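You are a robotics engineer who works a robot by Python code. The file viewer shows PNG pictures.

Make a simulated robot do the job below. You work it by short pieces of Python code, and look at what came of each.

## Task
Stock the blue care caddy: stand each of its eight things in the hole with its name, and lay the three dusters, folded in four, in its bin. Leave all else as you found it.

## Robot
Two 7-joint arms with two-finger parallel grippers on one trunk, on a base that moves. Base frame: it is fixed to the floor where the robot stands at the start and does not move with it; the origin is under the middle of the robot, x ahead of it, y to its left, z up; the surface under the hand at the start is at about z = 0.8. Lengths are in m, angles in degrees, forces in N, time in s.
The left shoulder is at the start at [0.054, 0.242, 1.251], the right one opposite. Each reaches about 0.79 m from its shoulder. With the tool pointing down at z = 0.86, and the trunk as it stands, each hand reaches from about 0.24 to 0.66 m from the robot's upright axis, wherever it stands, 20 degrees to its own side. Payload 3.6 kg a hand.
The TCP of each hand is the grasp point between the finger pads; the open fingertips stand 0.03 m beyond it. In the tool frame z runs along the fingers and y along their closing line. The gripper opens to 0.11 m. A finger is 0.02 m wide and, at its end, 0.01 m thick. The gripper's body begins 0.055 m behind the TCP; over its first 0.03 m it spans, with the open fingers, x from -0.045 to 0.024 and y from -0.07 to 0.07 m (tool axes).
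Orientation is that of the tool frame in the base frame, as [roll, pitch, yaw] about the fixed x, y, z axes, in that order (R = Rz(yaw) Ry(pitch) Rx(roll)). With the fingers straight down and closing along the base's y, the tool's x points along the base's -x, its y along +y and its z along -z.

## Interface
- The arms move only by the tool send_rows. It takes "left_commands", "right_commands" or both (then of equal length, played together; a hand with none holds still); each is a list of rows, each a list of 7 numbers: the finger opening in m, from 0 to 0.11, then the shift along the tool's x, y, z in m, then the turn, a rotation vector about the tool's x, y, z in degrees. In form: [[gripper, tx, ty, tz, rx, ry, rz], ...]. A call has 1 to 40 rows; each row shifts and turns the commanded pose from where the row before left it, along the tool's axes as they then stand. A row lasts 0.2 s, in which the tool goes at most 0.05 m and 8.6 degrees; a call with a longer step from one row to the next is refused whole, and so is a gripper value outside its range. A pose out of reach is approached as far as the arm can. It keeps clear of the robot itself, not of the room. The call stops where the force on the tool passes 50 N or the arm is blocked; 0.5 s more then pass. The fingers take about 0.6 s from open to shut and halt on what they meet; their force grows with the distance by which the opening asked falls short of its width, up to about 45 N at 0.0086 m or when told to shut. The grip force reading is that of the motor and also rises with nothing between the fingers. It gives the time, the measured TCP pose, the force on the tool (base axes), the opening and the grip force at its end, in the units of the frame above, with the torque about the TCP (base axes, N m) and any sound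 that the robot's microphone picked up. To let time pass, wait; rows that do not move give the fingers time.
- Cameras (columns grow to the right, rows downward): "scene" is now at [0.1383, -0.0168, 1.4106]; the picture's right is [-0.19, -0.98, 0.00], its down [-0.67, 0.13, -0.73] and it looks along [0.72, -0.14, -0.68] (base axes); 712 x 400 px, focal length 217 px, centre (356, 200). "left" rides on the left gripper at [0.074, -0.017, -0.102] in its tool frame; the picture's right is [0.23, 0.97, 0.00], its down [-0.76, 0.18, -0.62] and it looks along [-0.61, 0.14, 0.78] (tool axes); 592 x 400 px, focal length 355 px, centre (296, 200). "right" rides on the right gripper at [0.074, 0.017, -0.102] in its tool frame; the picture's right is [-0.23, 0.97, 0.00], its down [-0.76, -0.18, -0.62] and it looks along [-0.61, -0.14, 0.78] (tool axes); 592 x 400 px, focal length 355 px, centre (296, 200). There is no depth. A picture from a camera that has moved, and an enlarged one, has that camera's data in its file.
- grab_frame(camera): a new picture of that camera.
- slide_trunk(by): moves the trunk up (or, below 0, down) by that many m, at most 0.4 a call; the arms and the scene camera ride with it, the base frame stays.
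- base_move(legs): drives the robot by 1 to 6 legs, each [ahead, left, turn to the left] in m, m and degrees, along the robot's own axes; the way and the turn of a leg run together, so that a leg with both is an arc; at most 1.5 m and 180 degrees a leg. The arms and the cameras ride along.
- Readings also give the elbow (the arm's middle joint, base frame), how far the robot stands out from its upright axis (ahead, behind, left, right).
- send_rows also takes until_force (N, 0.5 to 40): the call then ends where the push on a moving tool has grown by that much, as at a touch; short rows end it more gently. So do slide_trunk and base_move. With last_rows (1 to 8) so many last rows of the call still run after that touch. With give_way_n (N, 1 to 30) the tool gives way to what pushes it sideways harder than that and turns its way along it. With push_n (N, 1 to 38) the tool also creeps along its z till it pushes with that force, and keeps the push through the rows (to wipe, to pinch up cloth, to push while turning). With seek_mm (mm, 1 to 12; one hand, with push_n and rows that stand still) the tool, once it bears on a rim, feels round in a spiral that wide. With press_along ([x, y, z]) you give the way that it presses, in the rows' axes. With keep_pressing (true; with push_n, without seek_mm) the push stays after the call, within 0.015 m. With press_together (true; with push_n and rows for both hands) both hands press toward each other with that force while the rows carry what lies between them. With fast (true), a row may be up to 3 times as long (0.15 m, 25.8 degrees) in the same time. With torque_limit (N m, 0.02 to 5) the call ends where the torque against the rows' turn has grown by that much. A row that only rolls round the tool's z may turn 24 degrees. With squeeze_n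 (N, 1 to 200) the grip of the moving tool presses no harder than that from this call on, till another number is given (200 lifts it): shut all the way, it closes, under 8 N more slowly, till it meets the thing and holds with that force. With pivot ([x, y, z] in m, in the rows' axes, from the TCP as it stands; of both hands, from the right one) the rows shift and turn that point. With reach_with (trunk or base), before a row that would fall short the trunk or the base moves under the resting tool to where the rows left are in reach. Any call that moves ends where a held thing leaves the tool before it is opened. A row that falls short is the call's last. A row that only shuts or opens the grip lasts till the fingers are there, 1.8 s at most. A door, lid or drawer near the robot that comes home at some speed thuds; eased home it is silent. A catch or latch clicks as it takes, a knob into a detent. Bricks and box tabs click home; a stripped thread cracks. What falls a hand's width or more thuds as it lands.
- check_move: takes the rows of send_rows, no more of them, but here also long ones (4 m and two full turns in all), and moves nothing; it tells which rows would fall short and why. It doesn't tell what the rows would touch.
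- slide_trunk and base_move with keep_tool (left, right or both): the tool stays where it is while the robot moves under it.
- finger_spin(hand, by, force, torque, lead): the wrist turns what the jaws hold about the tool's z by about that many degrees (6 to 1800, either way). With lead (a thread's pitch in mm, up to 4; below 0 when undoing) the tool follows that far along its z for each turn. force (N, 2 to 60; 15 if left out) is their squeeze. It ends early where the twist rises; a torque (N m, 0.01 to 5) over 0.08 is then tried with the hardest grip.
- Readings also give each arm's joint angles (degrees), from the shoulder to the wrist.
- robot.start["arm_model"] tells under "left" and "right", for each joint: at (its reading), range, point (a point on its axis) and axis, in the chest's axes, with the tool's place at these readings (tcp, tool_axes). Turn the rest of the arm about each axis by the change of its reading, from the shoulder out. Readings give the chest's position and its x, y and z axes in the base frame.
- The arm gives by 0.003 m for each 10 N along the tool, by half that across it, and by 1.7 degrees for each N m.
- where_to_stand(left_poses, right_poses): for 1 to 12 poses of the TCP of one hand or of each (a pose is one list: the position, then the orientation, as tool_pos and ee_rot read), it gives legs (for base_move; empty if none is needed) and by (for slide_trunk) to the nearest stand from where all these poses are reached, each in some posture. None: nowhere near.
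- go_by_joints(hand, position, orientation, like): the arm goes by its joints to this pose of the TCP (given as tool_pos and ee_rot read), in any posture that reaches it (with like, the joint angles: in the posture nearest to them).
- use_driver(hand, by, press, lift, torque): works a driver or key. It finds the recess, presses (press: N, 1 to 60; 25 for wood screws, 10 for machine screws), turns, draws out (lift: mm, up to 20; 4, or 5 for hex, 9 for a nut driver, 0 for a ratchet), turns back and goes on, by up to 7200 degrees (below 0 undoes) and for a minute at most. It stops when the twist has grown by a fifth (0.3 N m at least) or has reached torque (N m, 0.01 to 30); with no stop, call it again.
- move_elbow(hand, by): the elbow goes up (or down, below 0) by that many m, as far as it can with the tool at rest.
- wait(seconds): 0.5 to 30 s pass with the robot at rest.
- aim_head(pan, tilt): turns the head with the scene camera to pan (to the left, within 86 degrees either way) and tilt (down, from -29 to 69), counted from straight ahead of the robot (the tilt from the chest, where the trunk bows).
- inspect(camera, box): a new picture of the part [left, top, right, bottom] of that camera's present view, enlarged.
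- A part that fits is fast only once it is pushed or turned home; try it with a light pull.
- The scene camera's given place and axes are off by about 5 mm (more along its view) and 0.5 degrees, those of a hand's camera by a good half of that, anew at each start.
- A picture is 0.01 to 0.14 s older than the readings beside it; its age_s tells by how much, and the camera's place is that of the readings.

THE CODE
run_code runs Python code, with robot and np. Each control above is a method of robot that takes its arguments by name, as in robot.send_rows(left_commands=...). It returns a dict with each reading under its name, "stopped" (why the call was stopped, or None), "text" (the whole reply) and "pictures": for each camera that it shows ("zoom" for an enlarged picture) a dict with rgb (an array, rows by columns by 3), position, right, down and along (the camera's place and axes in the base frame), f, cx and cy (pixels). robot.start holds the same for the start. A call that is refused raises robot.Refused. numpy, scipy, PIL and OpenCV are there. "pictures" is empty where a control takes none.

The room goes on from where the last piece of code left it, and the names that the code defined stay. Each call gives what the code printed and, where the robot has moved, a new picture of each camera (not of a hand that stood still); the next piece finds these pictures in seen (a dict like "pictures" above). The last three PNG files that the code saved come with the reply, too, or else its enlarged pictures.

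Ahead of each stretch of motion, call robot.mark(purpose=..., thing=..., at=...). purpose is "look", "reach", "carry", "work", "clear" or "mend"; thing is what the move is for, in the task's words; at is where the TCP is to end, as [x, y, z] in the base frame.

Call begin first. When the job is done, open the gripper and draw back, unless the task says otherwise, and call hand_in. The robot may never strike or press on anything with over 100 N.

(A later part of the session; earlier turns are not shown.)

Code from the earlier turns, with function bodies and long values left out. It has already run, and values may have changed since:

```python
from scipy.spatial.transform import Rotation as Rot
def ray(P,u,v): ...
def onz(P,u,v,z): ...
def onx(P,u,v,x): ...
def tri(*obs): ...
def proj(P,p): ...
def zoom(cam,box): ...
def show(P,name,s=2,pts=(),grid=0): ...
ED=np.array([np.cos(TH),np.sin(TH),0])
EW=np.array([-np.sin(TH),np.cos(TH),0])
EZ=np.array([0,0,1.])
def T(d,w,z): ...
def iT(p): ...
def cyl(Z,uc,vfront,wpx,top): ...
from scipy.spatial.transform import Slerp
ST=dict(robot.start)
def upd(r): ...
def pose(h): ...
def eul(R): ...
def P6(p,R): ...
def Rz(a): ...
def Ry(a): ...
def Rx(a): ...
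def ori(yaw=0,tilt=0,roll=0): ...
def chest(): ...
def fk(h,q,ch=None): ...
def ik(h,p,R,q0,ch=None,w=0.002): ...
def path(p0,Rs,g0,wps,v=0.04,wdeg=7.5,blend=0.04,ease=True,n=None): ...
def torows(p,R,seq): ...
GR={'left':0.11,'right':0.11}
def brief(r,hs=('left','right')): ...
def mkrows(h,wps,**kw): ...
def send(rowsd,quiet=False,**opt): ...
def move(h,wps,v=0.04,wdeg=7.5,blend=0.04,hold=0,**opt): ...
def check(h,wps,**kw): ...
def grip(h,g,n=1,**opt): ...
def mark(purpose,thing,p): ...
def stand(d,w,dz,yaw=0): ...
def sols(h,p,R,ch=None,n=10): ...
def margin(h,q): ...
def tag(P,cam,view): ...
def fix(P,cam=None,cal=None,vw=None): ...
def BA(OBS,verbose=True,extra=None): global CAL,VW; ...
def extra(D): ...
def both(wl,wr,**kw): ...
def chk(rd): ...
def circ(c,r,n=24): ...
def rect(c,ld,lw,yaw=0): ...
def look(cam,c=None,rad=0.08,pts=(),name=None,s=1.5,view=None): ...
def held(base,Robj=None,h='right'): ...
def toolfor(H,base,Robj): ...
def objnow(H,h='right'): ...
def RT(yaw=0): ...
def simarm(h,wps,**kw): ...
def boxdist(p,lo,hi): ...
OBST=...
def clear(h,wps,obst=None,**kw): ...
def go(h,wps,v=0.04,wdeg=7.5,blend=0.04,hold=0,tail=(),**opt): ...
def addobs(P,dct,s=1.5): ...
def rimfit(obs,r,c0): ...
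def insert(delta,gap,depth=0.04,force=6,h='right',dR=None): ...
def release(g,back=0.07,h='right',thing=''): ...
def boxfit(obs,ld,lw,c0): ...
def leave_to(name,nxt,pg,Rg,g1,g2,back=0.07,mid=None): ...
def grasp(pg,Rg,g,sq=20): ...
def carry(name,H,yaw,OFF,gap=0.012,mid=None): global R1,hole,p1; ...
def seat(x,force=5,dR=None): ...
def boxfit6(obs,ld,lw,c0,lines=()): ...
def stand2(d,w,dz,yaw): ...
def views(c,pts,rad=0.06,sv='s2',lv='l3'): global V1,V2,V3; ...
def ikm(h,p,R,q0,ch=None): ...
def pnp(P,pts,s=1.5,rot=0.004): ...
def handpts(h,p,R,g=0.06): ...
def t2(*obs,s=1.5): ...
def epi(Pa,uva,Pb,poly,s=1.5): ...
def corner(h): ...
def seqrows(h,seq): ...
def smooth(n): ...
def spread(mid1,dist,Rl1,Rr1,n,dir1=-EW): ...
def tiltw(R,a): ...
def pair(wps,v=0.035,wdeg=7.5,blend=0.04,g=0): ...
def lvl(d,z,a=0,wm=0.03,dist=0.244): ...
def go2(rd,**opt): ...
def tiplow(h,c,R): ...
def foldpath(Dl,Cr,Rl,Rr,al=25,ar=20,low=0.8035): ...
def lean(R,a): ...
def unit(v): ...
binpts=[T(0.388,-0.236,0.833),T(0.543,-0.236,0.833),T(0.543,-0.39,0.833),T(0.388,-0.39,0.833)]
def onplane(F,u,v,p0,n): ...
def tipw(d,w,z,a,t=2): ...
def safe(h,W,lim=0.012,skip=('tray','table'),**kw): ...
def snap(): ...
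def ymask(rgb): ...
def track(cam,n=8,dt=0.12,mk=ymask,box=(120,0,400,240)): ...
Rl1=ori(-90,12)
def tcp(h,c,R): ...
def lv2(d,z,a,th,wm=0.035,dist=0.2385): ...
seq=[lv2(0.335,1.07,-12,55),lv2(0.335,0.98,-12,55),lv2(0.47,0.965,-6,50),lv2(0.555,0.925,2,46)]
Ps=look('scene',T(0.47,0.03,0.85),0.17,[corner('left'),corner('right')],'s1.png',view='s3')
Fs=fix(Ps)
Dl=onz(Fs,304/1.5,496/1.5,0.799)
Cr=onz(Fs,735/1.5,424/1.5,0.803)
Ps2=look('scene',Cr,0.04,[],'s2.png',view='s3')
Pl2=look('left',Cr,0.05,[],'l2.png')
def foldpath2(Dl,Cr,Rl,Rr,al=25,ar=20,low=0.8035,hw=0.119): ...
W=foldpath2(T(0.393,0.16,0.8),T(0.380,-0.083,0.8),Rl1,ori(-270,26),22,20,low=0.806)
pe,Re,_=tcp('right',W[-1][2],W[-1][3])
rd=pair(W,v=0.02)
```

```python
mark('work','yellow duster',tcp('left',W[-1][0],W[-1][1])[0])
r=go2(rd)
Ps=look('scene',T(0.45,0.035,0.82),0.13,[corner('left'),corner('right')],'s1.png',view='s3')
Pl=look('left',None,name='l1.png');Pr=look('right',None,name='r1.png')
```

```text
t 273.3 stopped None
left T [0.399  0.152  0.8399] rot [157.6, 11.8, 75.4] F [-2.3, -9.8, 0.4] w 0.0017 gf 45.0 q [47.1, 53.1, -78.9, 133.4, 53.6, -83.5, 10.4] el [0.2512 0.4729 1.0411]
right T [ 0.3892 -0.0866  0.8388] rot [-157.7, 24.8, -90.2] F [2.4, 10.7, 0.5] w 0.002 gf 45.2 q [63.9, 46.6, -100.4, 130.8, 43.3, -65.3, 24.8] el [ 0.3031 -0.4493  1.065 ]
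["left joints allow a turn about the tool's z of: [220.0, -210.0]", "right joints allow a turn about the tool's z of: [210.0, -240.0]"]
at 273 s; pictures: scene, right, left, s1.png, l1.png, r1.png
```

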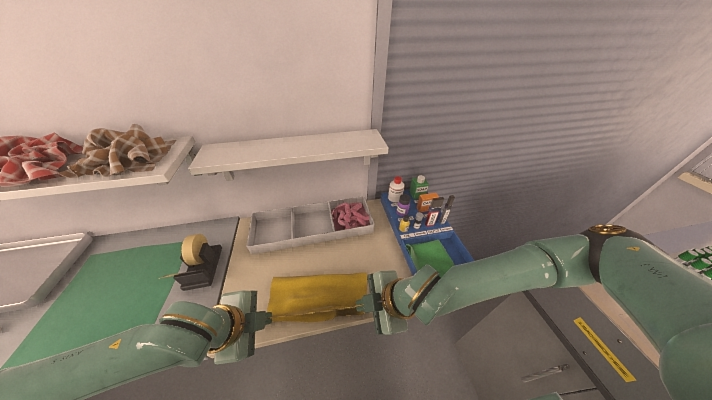

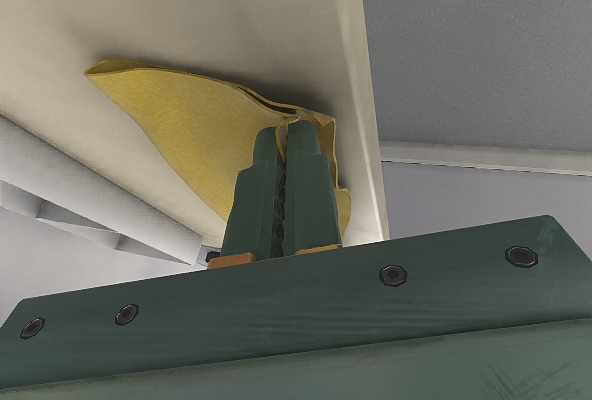

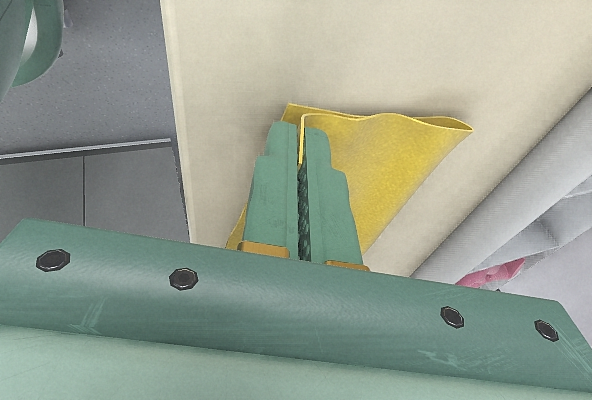

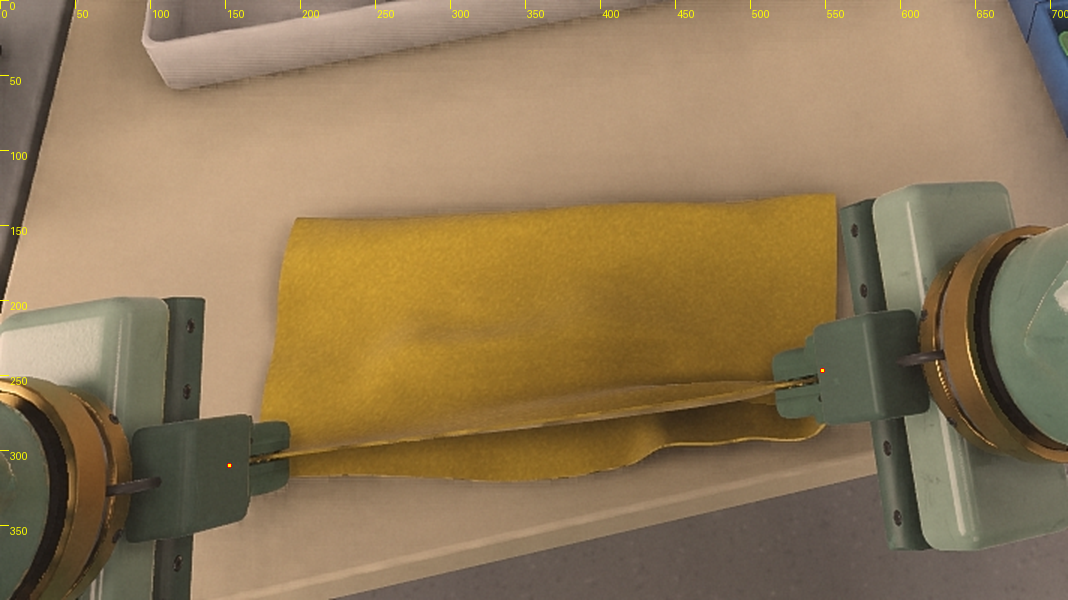

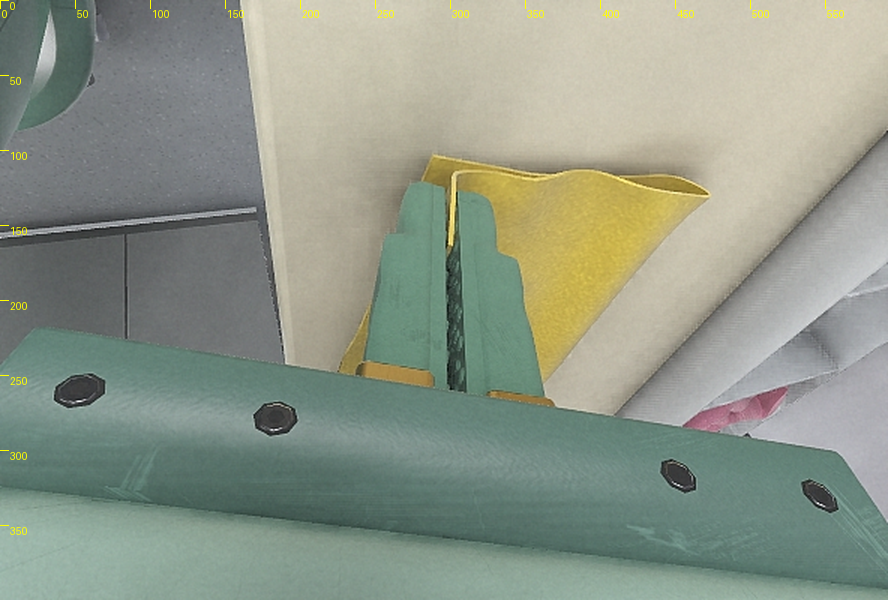

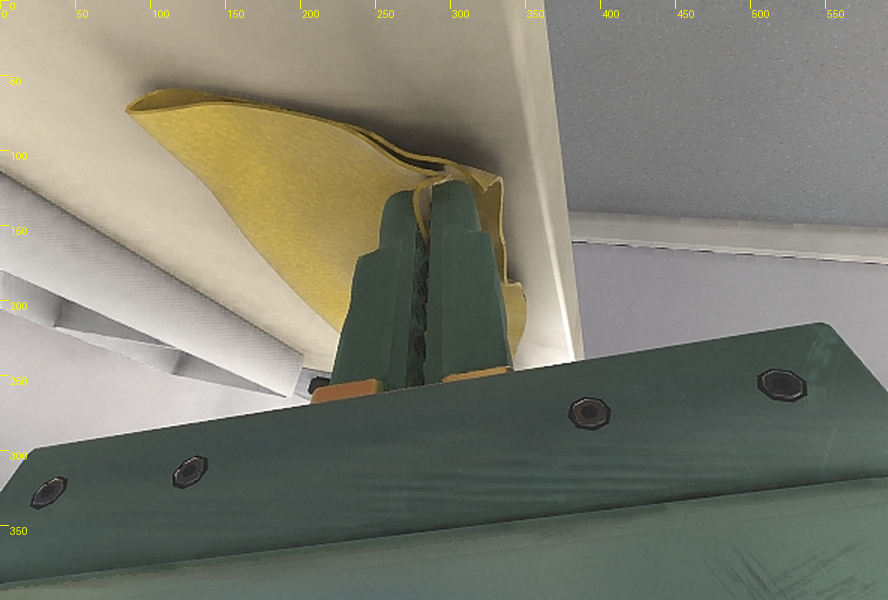

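```python
Fs=fix(Ps)
sL=onz(Fs,297/1.5,218/1.5,0.806);sR=onz(Fs,836/1.5,196/1.5,0.806);print(iT(sL),iT(sR))
u=(sL-sR);u/=np.linalg.norm(u);nn=np.cross(u,EZ);yaw=np.degrees(np.arctan2(nn@EW,nn@ED));print(yaw)
pin=sR+0.05*u-0.011*nn
pl,Rl=pose('left');pr,Rr=pose('right')
wl=[(pl-0.04*Rl[:,2]-0.002*EW,Rl,0.018),(np.r_[pin[:2],0.905]-0.03*ED+0.05*EW,ori(-90+yaw,5),0.042),(np.r_[pin[:2],0.872],ori(-90+yaw,0),0.042)]
wr=[(pr-0.04*Rr[:,2]+0.002*EW,Rr,0.018),(T(0.42,-0.17,0.94),ori(-270,45),0.046),(T(0.445,-0.19,0.965),ori(-270,72),0.046)]
safe('left',wl);safe('right',wr)
mark('clear','yellow duster',wl[0][0])
send({'left':torows(pl,Rl,[(pl-0.002*EW,Rl,0.018)])+[[0.018,0,0,0,0,0,0]],'right':torows(pr,Rr,[(pr+0.002*EW,Rr,0.018)])+[[0.018,0,0,0,0,0,0]]},quiet=True)
mark('reach','yellow duster',wl[-1][0])
r=go2(both(wl,wr,v=0.035,wdeg=8))
Ps=look('scene',T(0.45,0.035,0.82),0.13,[pin],'s1.png',view='s3')
Pl=look('left',None,pts=[pin],name='l1.png')
```

```text
[0.517  0.1431 0.806 ] [ 0.4788 -0.1064  0.806 ]
-8.714547859524243
left {'shelf': 0.136, 'tshelf': 0.148, 'wall': 0.227, 'tray': 0.114, 'items': 0.169, 'front': 0.141, 'table': 0.022, 'brush': 0.217} q [ 82.   2. -97.  83. 105. -97.  14.]
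right {'shelf': 0.163, 'tshelf': 0.436, 'wall': 0.26, 'tray': 0.179, 'items': 0.136, 'front': 0.1, 'table': 0.021, 'brush': 0.089} q [ 50.  68. -66. 108. 162. -58. -78.]
t 276.7 stopped None
left T [ 0.4759 -0.0554  0.8718] rot [-179.9, 0.2, 74.4] F [-0.6, 0.4, -0.5] w 0.0409 gf 0.1 q [71.7, 2.2, -83.4, 83.0, 100.2, -111.9, 17.0] el [0.3958 0.2239 1.066 ]
right T [ 0.4456 -0.19    0.9647] rot [179.6, 72.0, -97.3] F [0.2, 0.0, -0.2] w 0.0459 gf 0.0 q [56.1, 69.2, -73.1, 108.1, 164.5, -56.2, -81.2] el [ 0.2174 -0.5234  1.1159]
["left joints allow a turn about the tool's z of: [190.0, -160.0]", "right joints allow a turn about the tool's z of: [250.0, -180.0]"]
at 277 s; pictures: scene, right, left, s1.png, l1.png
```

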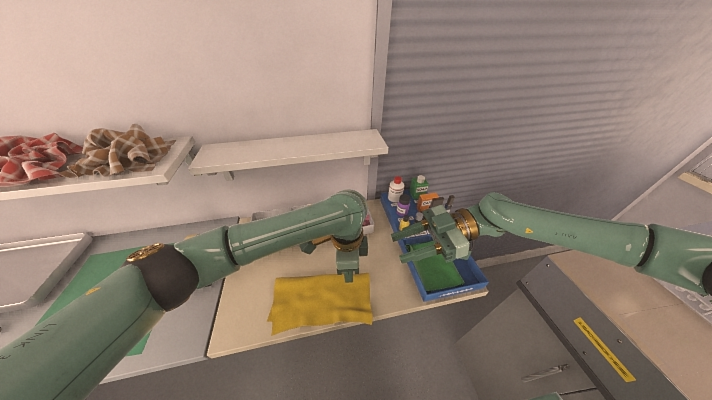

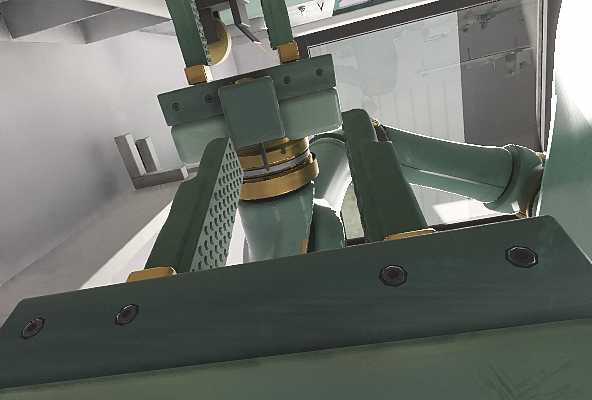

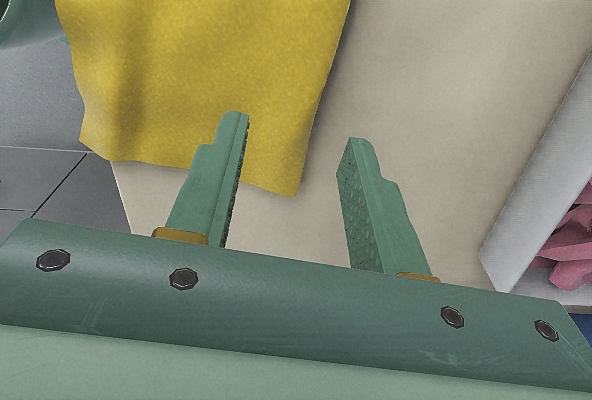

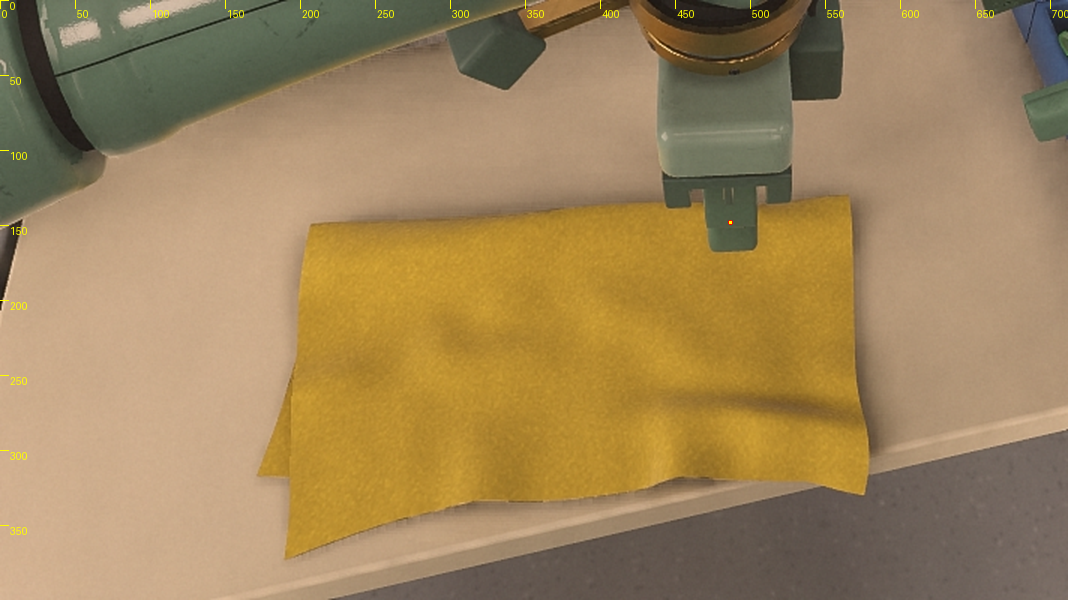

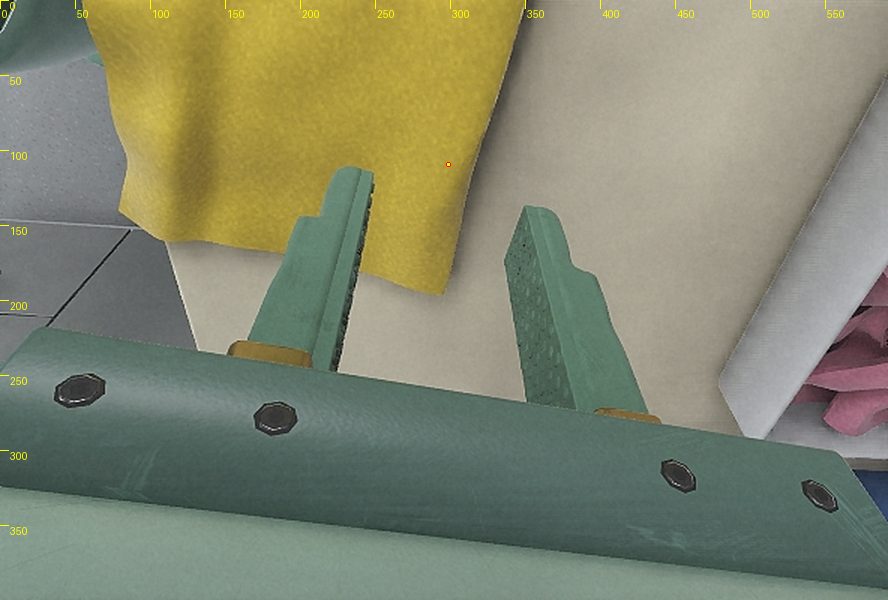

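```python
Fs=fix(Ps);Fl=fix(Pl)
for uv in[(311,225),(850,196),(286,559),(258,476),(864,494),(520,501),(690,478)]:print(uv,iT(onz(Fs,uv[0]/1.5,uv[1]/1.5,0.803)).round(3))
for uv in[(445,294),(472,170),(520,10),(120,211)]:print(uv,iT(onz(Fl,uv[0]/1.5,uv[1]/1.5,0.805)).round(3))
sR=onz(Fl,445/1.5,294/1.5,0.805);s2_=onz(Fl,490/1.5,105/1.5,0.805)
u=(s2_-sR);u/=np.linalg.norm(u);nn=np.cross(u,EZ);yaw=np.degrees(np.arctan2(nn@EW,nn@ED));print(yaw)
pin=sR+0.05*u-0.011*nn;pin[2]=0.836;print(iT(pin))
Rg=ori(-90+yaw,0)
mark('reach','yellow duster',pin)
r=go('left',[(pin,Rg,0.042)],v=0.02)
r=send({'left':[[0.042,0,0,0,0,0,0]]},push_n=3)
r=grip('left',0,squeeze_n=200)
Pl=look('left',None,name='l1.png')
```

```text
(311, 225) [0.514 0.137 0.803]
(850, 196) [ 0.479 -0.114  0.803]
(286, 559) [0.375 0.137 0.803]
(258, 476) [0.407 0.151 0.803]
(864, 494) [ 0.353 -0.088  0.803]
(520, 501) [0.377 0.047 0.803]
(690, 478) [ 0.372 -0.021  0.803]
(445, 294) [ 0.479 -0.112  0.805]
(472, 170) [ 0.484 -0.057  0.805]
(520, 10) [ 0.492 -0.007  0.805]
(120, 211) [ 0.358 -0.084  0.805]
-6.0317104392771075
[ 0.4733 -0.0612  0.836 ]
t 277.6 stopped None
left T [ 0.4731 -0.0613  0.8361] rot [179.8, 0.2, 76.9] F [-0.3, 0.4, -0.3] w 0.0409 gf 0.0 q [67.8, 0.6, -84.6, 78.9, 93.9, -107.5, 15.6] el [0.3846 0.2146 1.047 ]
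["left joints allow a turn about the tool's z of: [180.0, -160.0]"]
t 278.3 stopped None
left T [ 0.473  -0.0614  0.8355] rot [179.8, 0.2, 76.9] F [0.0, 0.3, -0.1] w 0.0409 gf 0.1 q [67.8, 0.6, -84.6, 78.8, 93.8, -107.4, 15.5] el [0.3846 0.2146 1.047 ]
["left joints allow a turn about the tool's z of: [180.0, -160.0]"]
t 278.9 stopped None
left T [ 0.4735 -0.0615  0.8348] rot [179.8, 0.2, 76.9] F [-0.3, 0.4, -0.1] w 0.0017 gf 45.3 q [67.7, 0.5, -84.6, 78.6, 93.7, -107.3, 15.3] el [0.3845 0.2145 1.0458]
["left joints allow a turn about the tool's z of: [180.0, -160.0]"]
at 279 s; pictures: scene, left, l1.png
```

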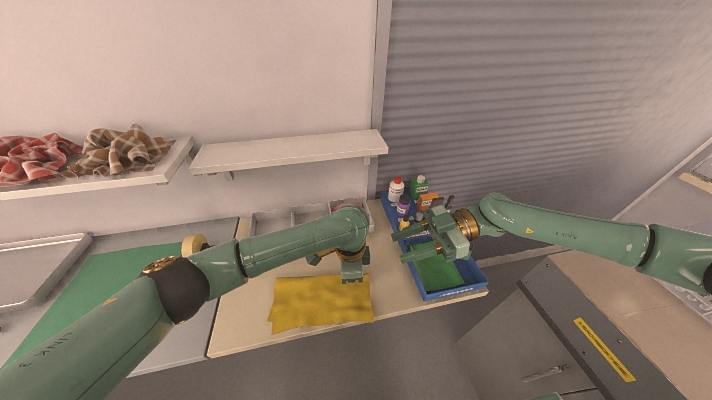

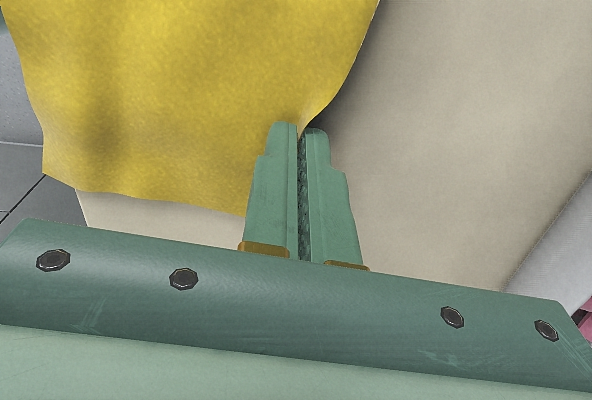

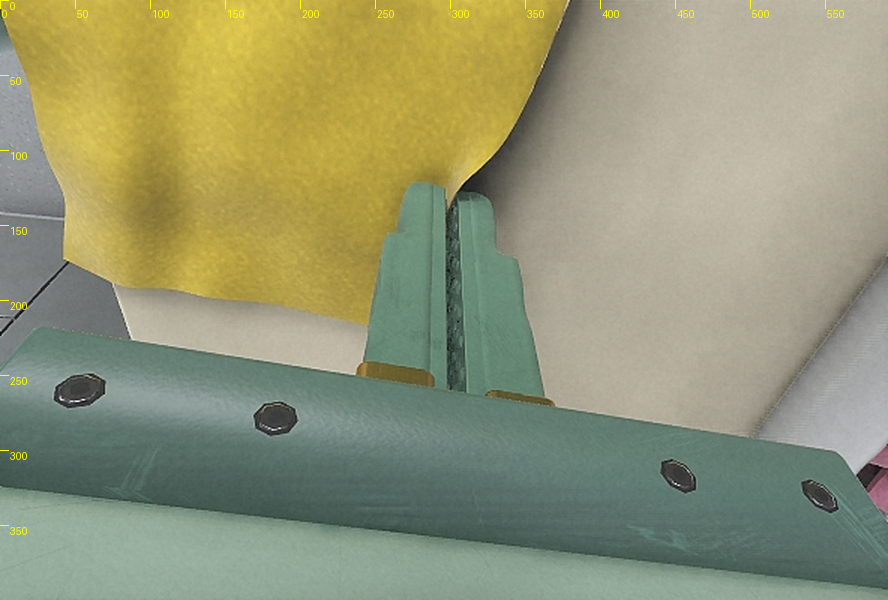

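```python
p,R=pose('left')
Pl2=look('left',p+0.03*R[:,2],0.02,[],'l2.png')
Ps2=look('scene',p+0.03*R[:,2],0.06,[],'s2.png',view='s3')
Pr2=look('right',None,name='r2.png')
```

```text
at 279 s; pictures: l2.png, s2.png, r2.png
```

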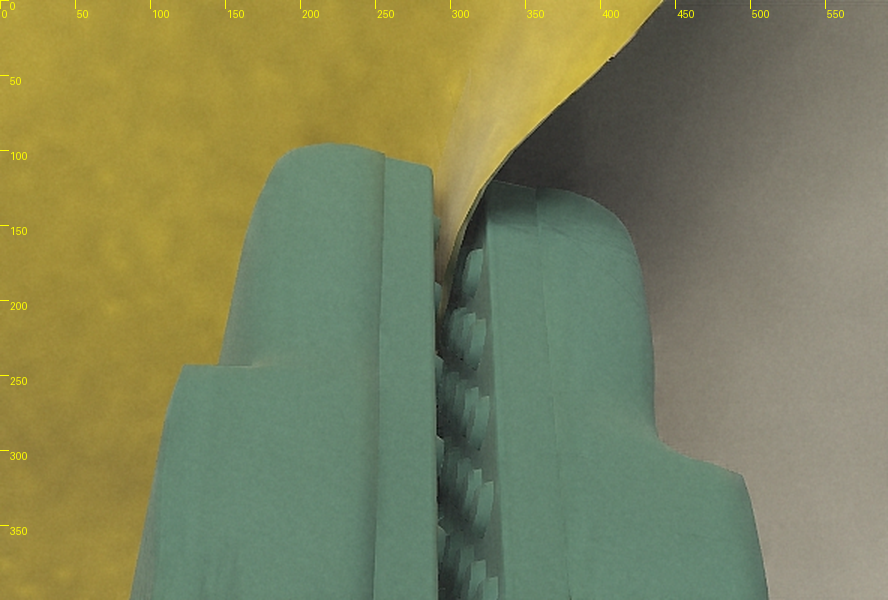

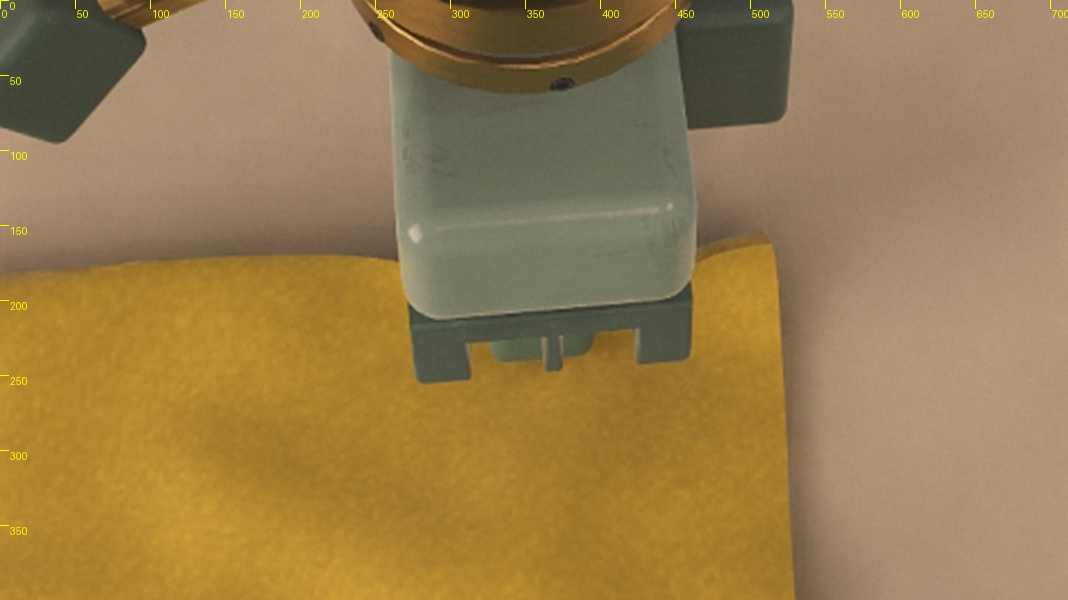

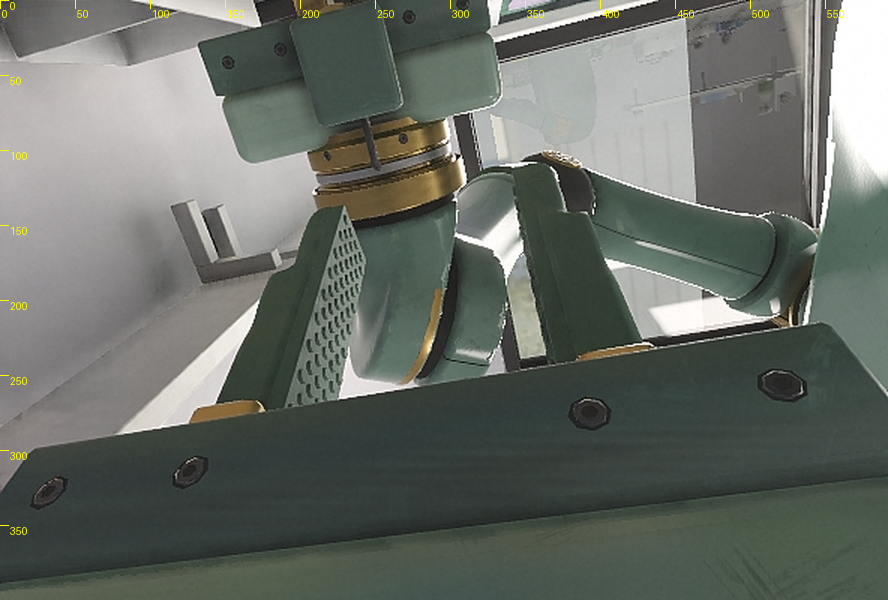

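```python
p,R=pose('left')
W=[(T(0.465,-0.045,0.90),ori(-93,0),0),(T(0.45,-0.02,1.01),ori(-90,0),0)]
safe('left',W)
mark('carry','yellow duster',W[-1][0])
r=go('left',W,v=0.03)
Ps=look('scene',T(0.45,0.0,0.92),0.15,[],'s1.png',view='s3')
Pr=look('right',None,name='r1.png')
```

```text
left {'shelf': 0.141, 'tshelf': 0.139, 'wall': 0.232, 'tray': 0.107, 'items': 0.172, 'front': 0.139, 'table': 0.026, 'brush': 0.22} q [  97.   10.  -89.  101.  125. -111.   37.]
t 280.9 stopped None
left T [ 0.4503 -0.0205  1.0109] rot [179.9, -0.2, 82.8] F [-0.6, 0.3, -0.4] w 0.0017 gf 44.5 q [91.4, 9.9, -82.9, 101.1, 125.8, -120.1, 41.5] el [0.4237 0.2656 1.1679]
["left joints allow a turn about the tool's z of: [240.0, -190.0]"]
at 282 s; pictures: scene, left, s1.png, r1.png
```

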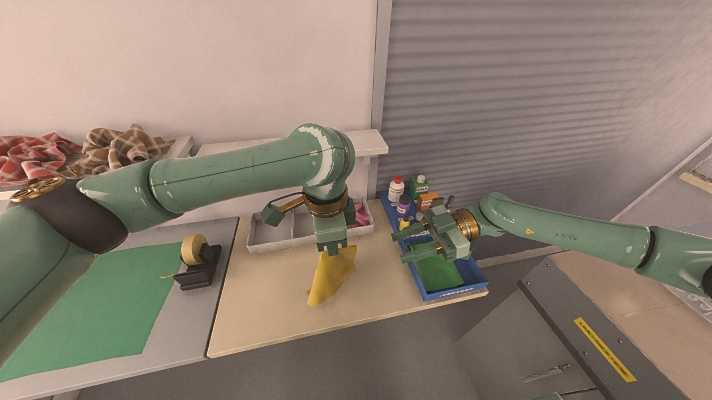

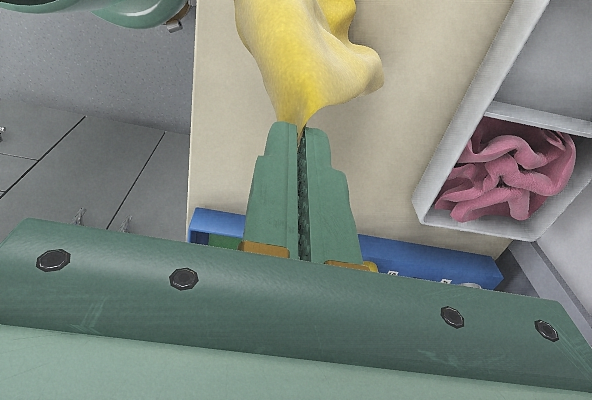

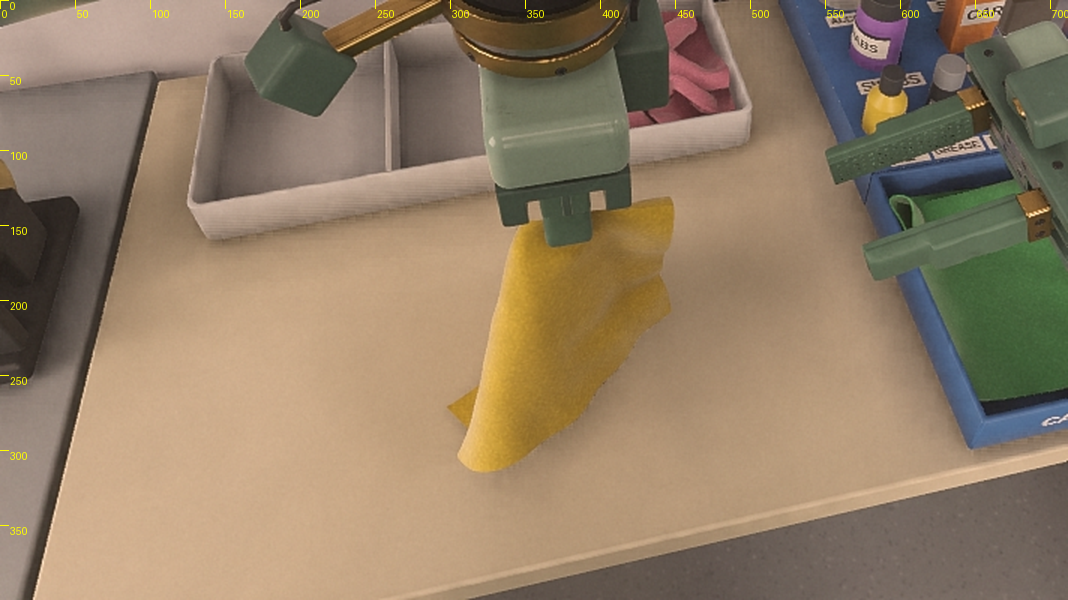

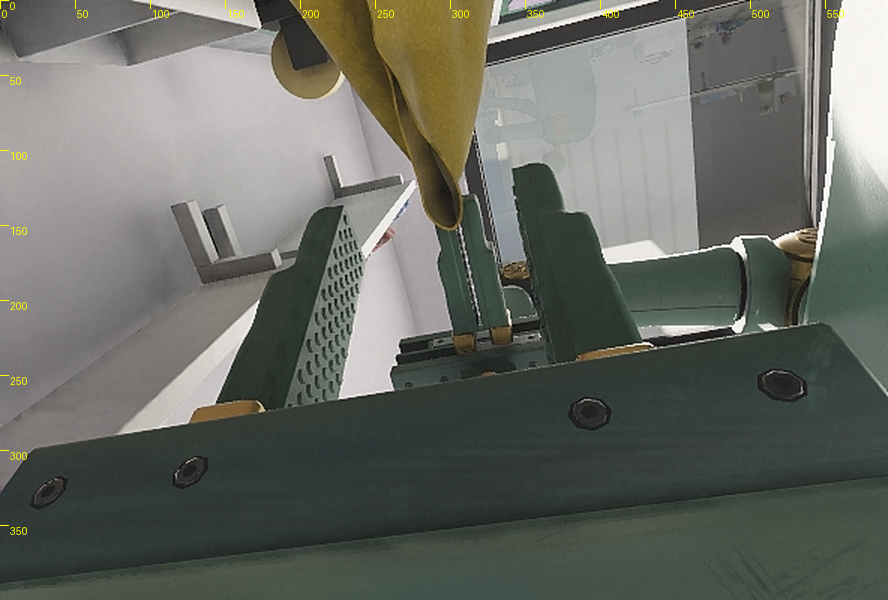

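```python
Ps2=look('scene',T(0.46,-0.06,0.93),0.07,[],'s2.png',view='s3')
Pr2=look('right',T(0.46,-0.06,0.93),0.07,[],'r2.png')
```

```text
at 283 s; pictures: s2.png, r2.png
```

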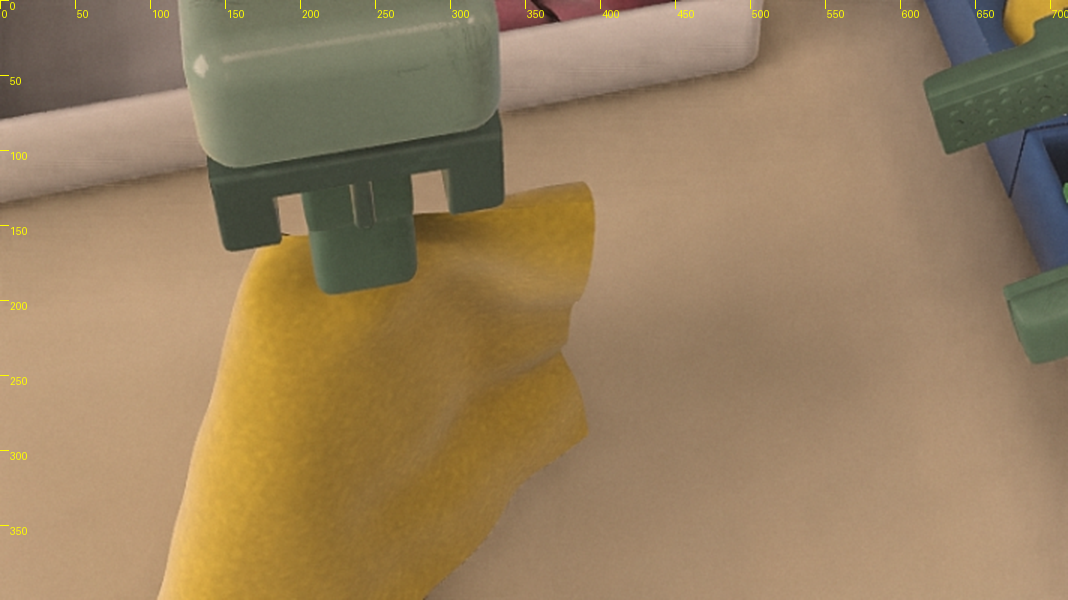

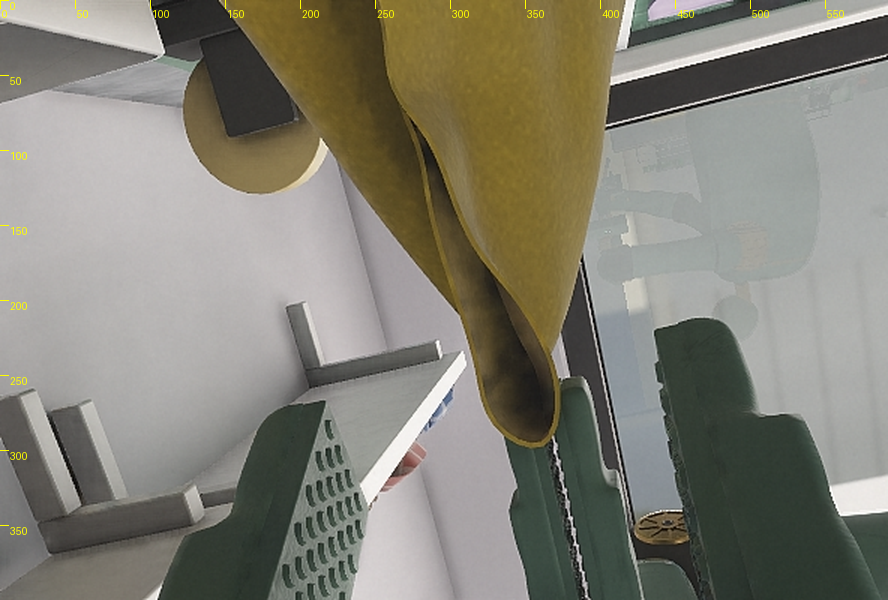

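```python
top=t2((Ps2,588,188),(Pr2,538,445))
poly=[(594,205),(592,250),(580,298),(571,308),(567,342),(561,352),(575,385),(588,432)]
pts=[epi(Pr2,uv,Ps2,poly) for uv in[(556,380),(515,300),(465,220),(440,160),(408,112),(386,50),(382,5)]]
```

```text
[ 0.45   -0.0702  0.9795] [0.0033, 0.0033]
[ 0.4402 -0.0674  0.9638] 0.0001 [583. 285.]
[ 0.4457 -0.0655  0.944 ] 0.0001 [570. 314.]
[ 0.4529 -0.0663  0.9245] 0.0001 [568. 333.]
[ 0.4554 -0.0652  0.9111] 0.0001 [562. 354.]
[ 0.4596 -0.0668  0.9002] 0.0 [565. 362.]
[ 0.4608 -0.0692  0.8878] 0.0 [574. 383.]
[ 0.4591 -0.0705  0.8797] 0.0 [580. 404.]
at 283 s; pictures: none, as the robot has not moved
```

```python
OBST['caddy']=(np.array([0.378,-0.40,0.79]),np.array([0.76,-0.224,0.835]))
Rg=ori(-270,88);pg=T(0.456,-0.070,0.922)
W=[(T(0.456,-0.115,0.935),ori(-270,80),0.044),(pg,Rg,0.044)]
clear('right',W,v=0.028);chk({'right':mkrows('right',W,v=0.028)})
print(handpts('right',np.zeros(3),np.eye(3))[15])
W2=W+[(T(0.46,-0.12,1.06),ori(-290,35),0),(T(0.465,-0.16,1.085),ori(-360,0),0),(T(0.483,-0.30,1.02),lean(ori(0,0),8),0),(T(0.476,-0.432,0.918),lean(ori(0,0),24),0)]
clear('right',W2);print(robot.check_move(right_commands=mkrows('right',W2,v=0.049,wdeg=8.5)[:40])['text'])
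```

```text
6 rows {'shelf': (0.158, 'row', 2, 'pt', 1), 'tshelf': (0.379, 'row', 5, 'pt', 16), 'wall': (0.249, 'row', 3, 'pt', 0), 'tray': (0.116, 'row', 5, 'pt', 6), 'items': (0.124, 'row', 2, 'pt', 7), 'front': (0.075, 'row', 5, 'pt', 20), 'table': (0.023, 'row', 5, 'pt', 15), 'brush': (0.078, 'row', 3, 'pt', 20), 'caddy': (0.007, 'row', 4, 'pt', 15)} ikerr 0.0 minmargin 4 end q [ 28.  39. -44.  98. 148. -60. -76.]
every row is in reach
(array([ 0.083 ,  0.0187, -0.113 ]), 0.022)
31 rows {'shelf': (0.14, 'row', 24, 'pt', 4), 'tshelf': (0.379, 'row', 4, 'pt', 16), 'wall': (0.239, 'row', 25, 'pt', 4), 'tray': (0.12, 'row', 3, 'pt', 6), 'items': (0.124, 'row', 1, 'pt', 7), 'front': (0.08, 'row', 1, 'pt', 7), 'table': (0.033, 'row', 3, 'pt', 15), 'brush': (0.079, 'row', 2, 'pt', 20), 'caddy': (0.005, 'row', 2, 'pt', 15)} ikerr 0.0 minmargin 5 end q [  92.   78. -103.   90.  137.  -80.   27.]
every row is in reach
at 283 s; pictures: scene
```

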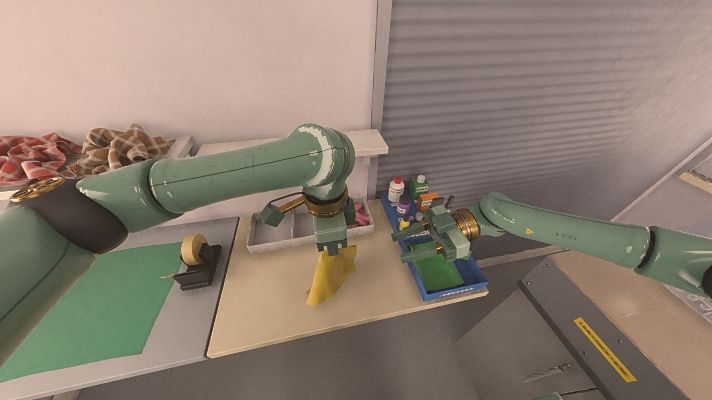

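```python
pl,Rl=pose('left')
pg=T(0.456,-0.070,0.937)
wr=[(T(0.456,-0.118,0.948),ori(-270,81),0.044),(pg,Rg,0.044)]
safe('right',wr,v=0.028)
rr=mkrows('right',wr,v=0.028)
rl=torows(pl,Rl,[(pl+EZ*z,Rl,0) for z in(0.005,0.011,0.015)])
mark('reach','yellow duster',pg)
r=go2({'left':rl+[[0,0,0,0,0,0,0]]*(len(rr)-3),'right':rr})
Ps2=look('scene',T(0.46,-0.06,0.94),0.08,[],'s2.png',view='s3')
Pr2=look('right',None,name='r2.png')
```

```text
right {'shelf': 0.155, 'tshelf': 0.373, 'wall': 0.249, 'tray': 0.124, 'items': 0.125, 'front': 0.08, 'table': 0.038, 'brush': 0.079, 'caddy': 0.016} q [ 29.  40. -44. 100. 147. -59. -74.]
t 284.5 stopped None
left T [ 0.45   -0.0207  1.0253] rot [179.9, -0.2, 83.3] F [-0.3, 0.3, -0.3] w 0.0017 gf 45.4 q [93.4, 9.8, -82.7, 100.9, 128.2, -120.5, 42.4] el [0.4248 0.2646 1.181 ]
right T [ 0.4567 -0.0701  0.9375] rot [177.1, 88.1, -100.0] F [0.4, 0.4, 0.2] w 0.0459 gf 0.1 q [32.6, 42.5, -49.7, 100.1, 152.1, -55.7, -79.2] el [ 0.2299 -0.4362  0.986 ]
["left joints allow a turn about the tool's z of: [240.0, -180.0]", "right joints allow a turn about the tool's z of: [260.0, -140.0]"]
at 285 s; pictures: scene, right, left, s2.png, r2.png
```

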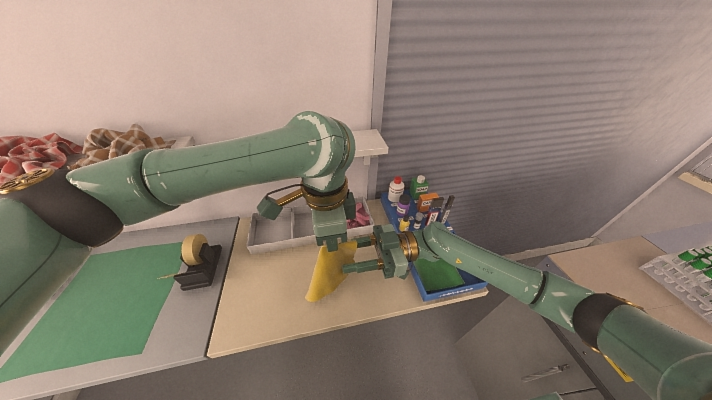

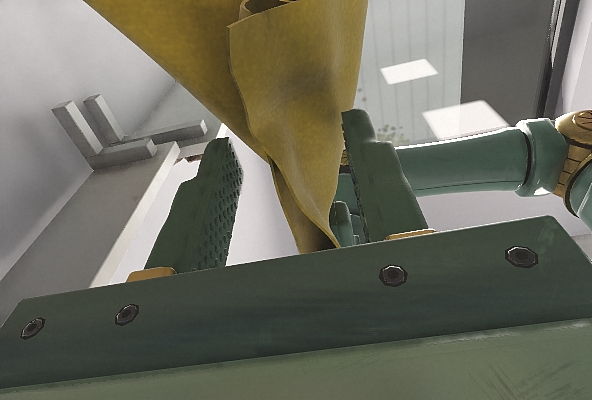

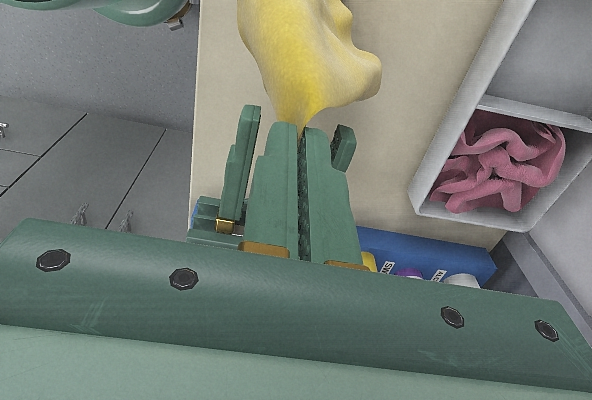

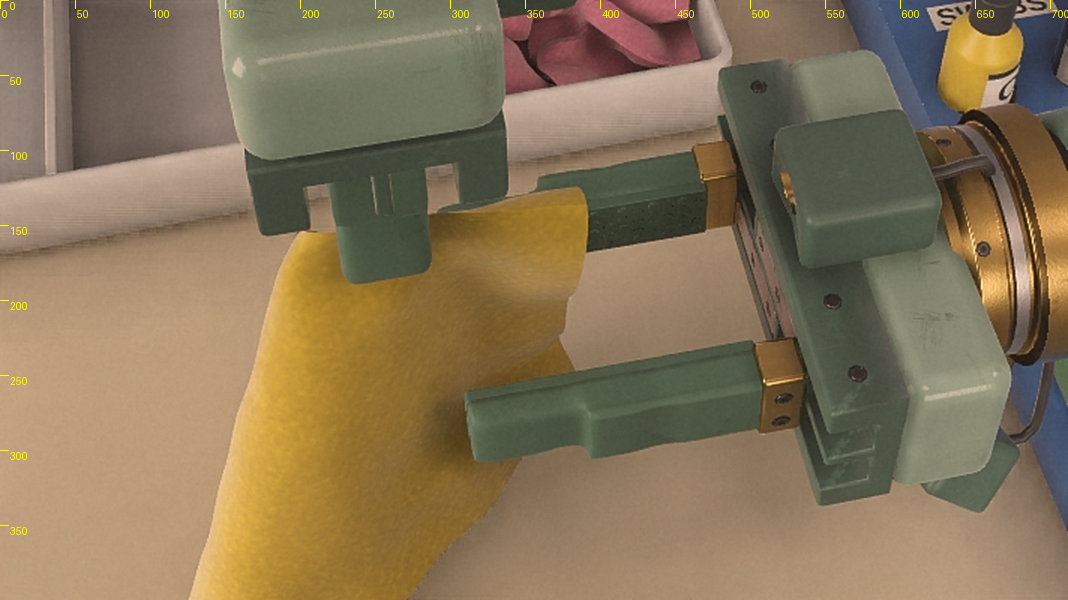

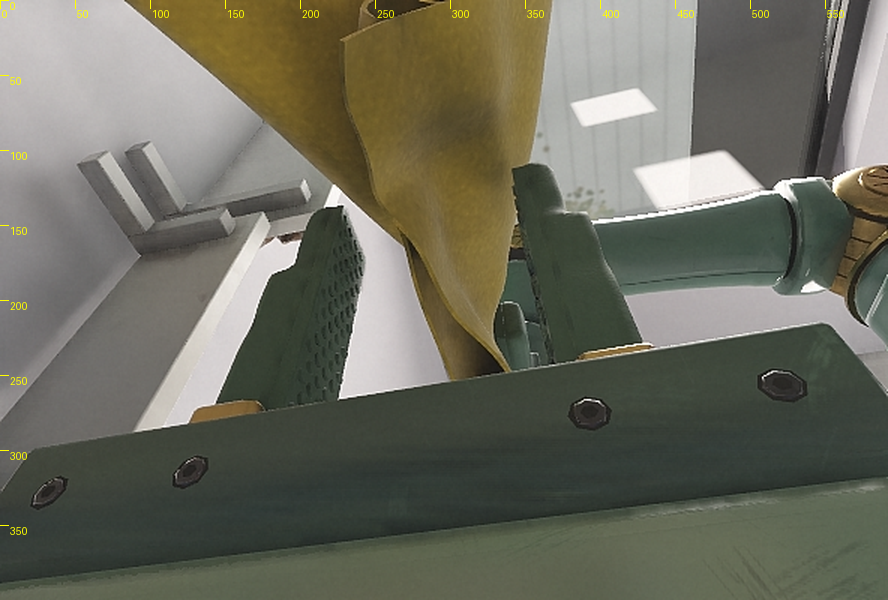

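```python
r=grip('right',0,squeeze_n=200)
assert 0.0023<ST['right_gripper_width']<0.005
pl,Rl=pose('left');pr,Rr=pose('right')
wl=[(pl+0.03*EZ+0.02*EW,Rl,0.03),(T(0.47,0.10,1.08),ori(-75,10),0.04),(T(0.49,0.10,1.06),ori(-55,22),0.04)]
wr=[(T(0.456,-0.085,0.985),ori(-272,78),0),(T(0.46,-0.135,1.085),ori(-300,35),0),(T(0.47,-0.225,1.112),ori(-360,0),0)]
safe('left',wl);safe('right',wr)
rl=[[0.03,0,0,0,0,0,0]]
GR['left']=0.03
rl+=mkrows('left',wl,v=0.04)
rr=[[0,0,0,0,0,0,0]]*3+mkrows('right',wr,v=0.03,wdeg=7)
mark('carry','yellow duster',wr[-1][0])
n=max(len(rl),len(rr));rl+=[[0.04,0,0,0,0,0,0]]*(n-len(rl))
r=go2({'left':rl,'right':rr})
Ps=look('scene',T(0.465,-0.25,0.95),0.2,binpts,'s1.png',view='s3')
Pr=look('right',None,pts=binpts,name='r1.png')
Pl=look('left',None,name='l1.png')
```

```text
t 285.4 stopped None
right T [ 0.4562 -0.0698  0.9369] rot [173.8, 88.1, -103.6] F [0.1, 0.3, 0.2] w 0.0026 gf 45.0 q [32.3, 42.5, -49.7, 100.4, 151.8, -55.1, -79.3] el [ 0.2289 -0.4366  0.9851]
["right joints allow a turn about the tool's z of: [260.0, -140.0]"]
left {'shelf': 0.121, 'tshelf': 0.142, 'wall': 0.214, 'tray': 0.212, 'items': 0.286, 'front': 0.27, 'table': 0.215, 'brush': 0.315, 'caddy': 0.271} q [ 93.  42. -78. 121. 112. -95.  52.]
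right {'shelf': 0.147, 'tshelf': 0.372, 'wall': 0.245, 'tray': 0.138, 'items': 0.14, 'front': 0.1, 'table': 0.065, 'brush': 0.092, 'caddy': 0.035} q [ 124.   51. -103.  115.  144. -110.   97.]
t 291.0 stopped None
left T [0.4905 0.1003 1.0608] rot [-179.8, 21.7, 117.9] F [-0.2, 0.2, -0.3] w 0.0399 gf 0.1 q [86.2, 40.7, -69.2, 120.4, 113.2, -103.4, 54.6] el [0.365  0.4238 1.1601]
right T [ 0.4695 -0.2245  1.113 ] rot [180.0, 0.5, 173.3] F [0.5, 0.0, -0.3] w 0.0026 gf 44.7 q [119.1, 51.3, -96.4, 115.1, 143.9, -114.6, 100.9] el [ 0.3134 -0.4684  1.2761]
["left joints allow a turn about the tool's z of: [250.0, -120.0]", "right joints allow a turn about the tool's z of: [100.0, -310.0]"]
at 292 s; pictures: scene, right, left, s1.png, r1.png, l1.png
```

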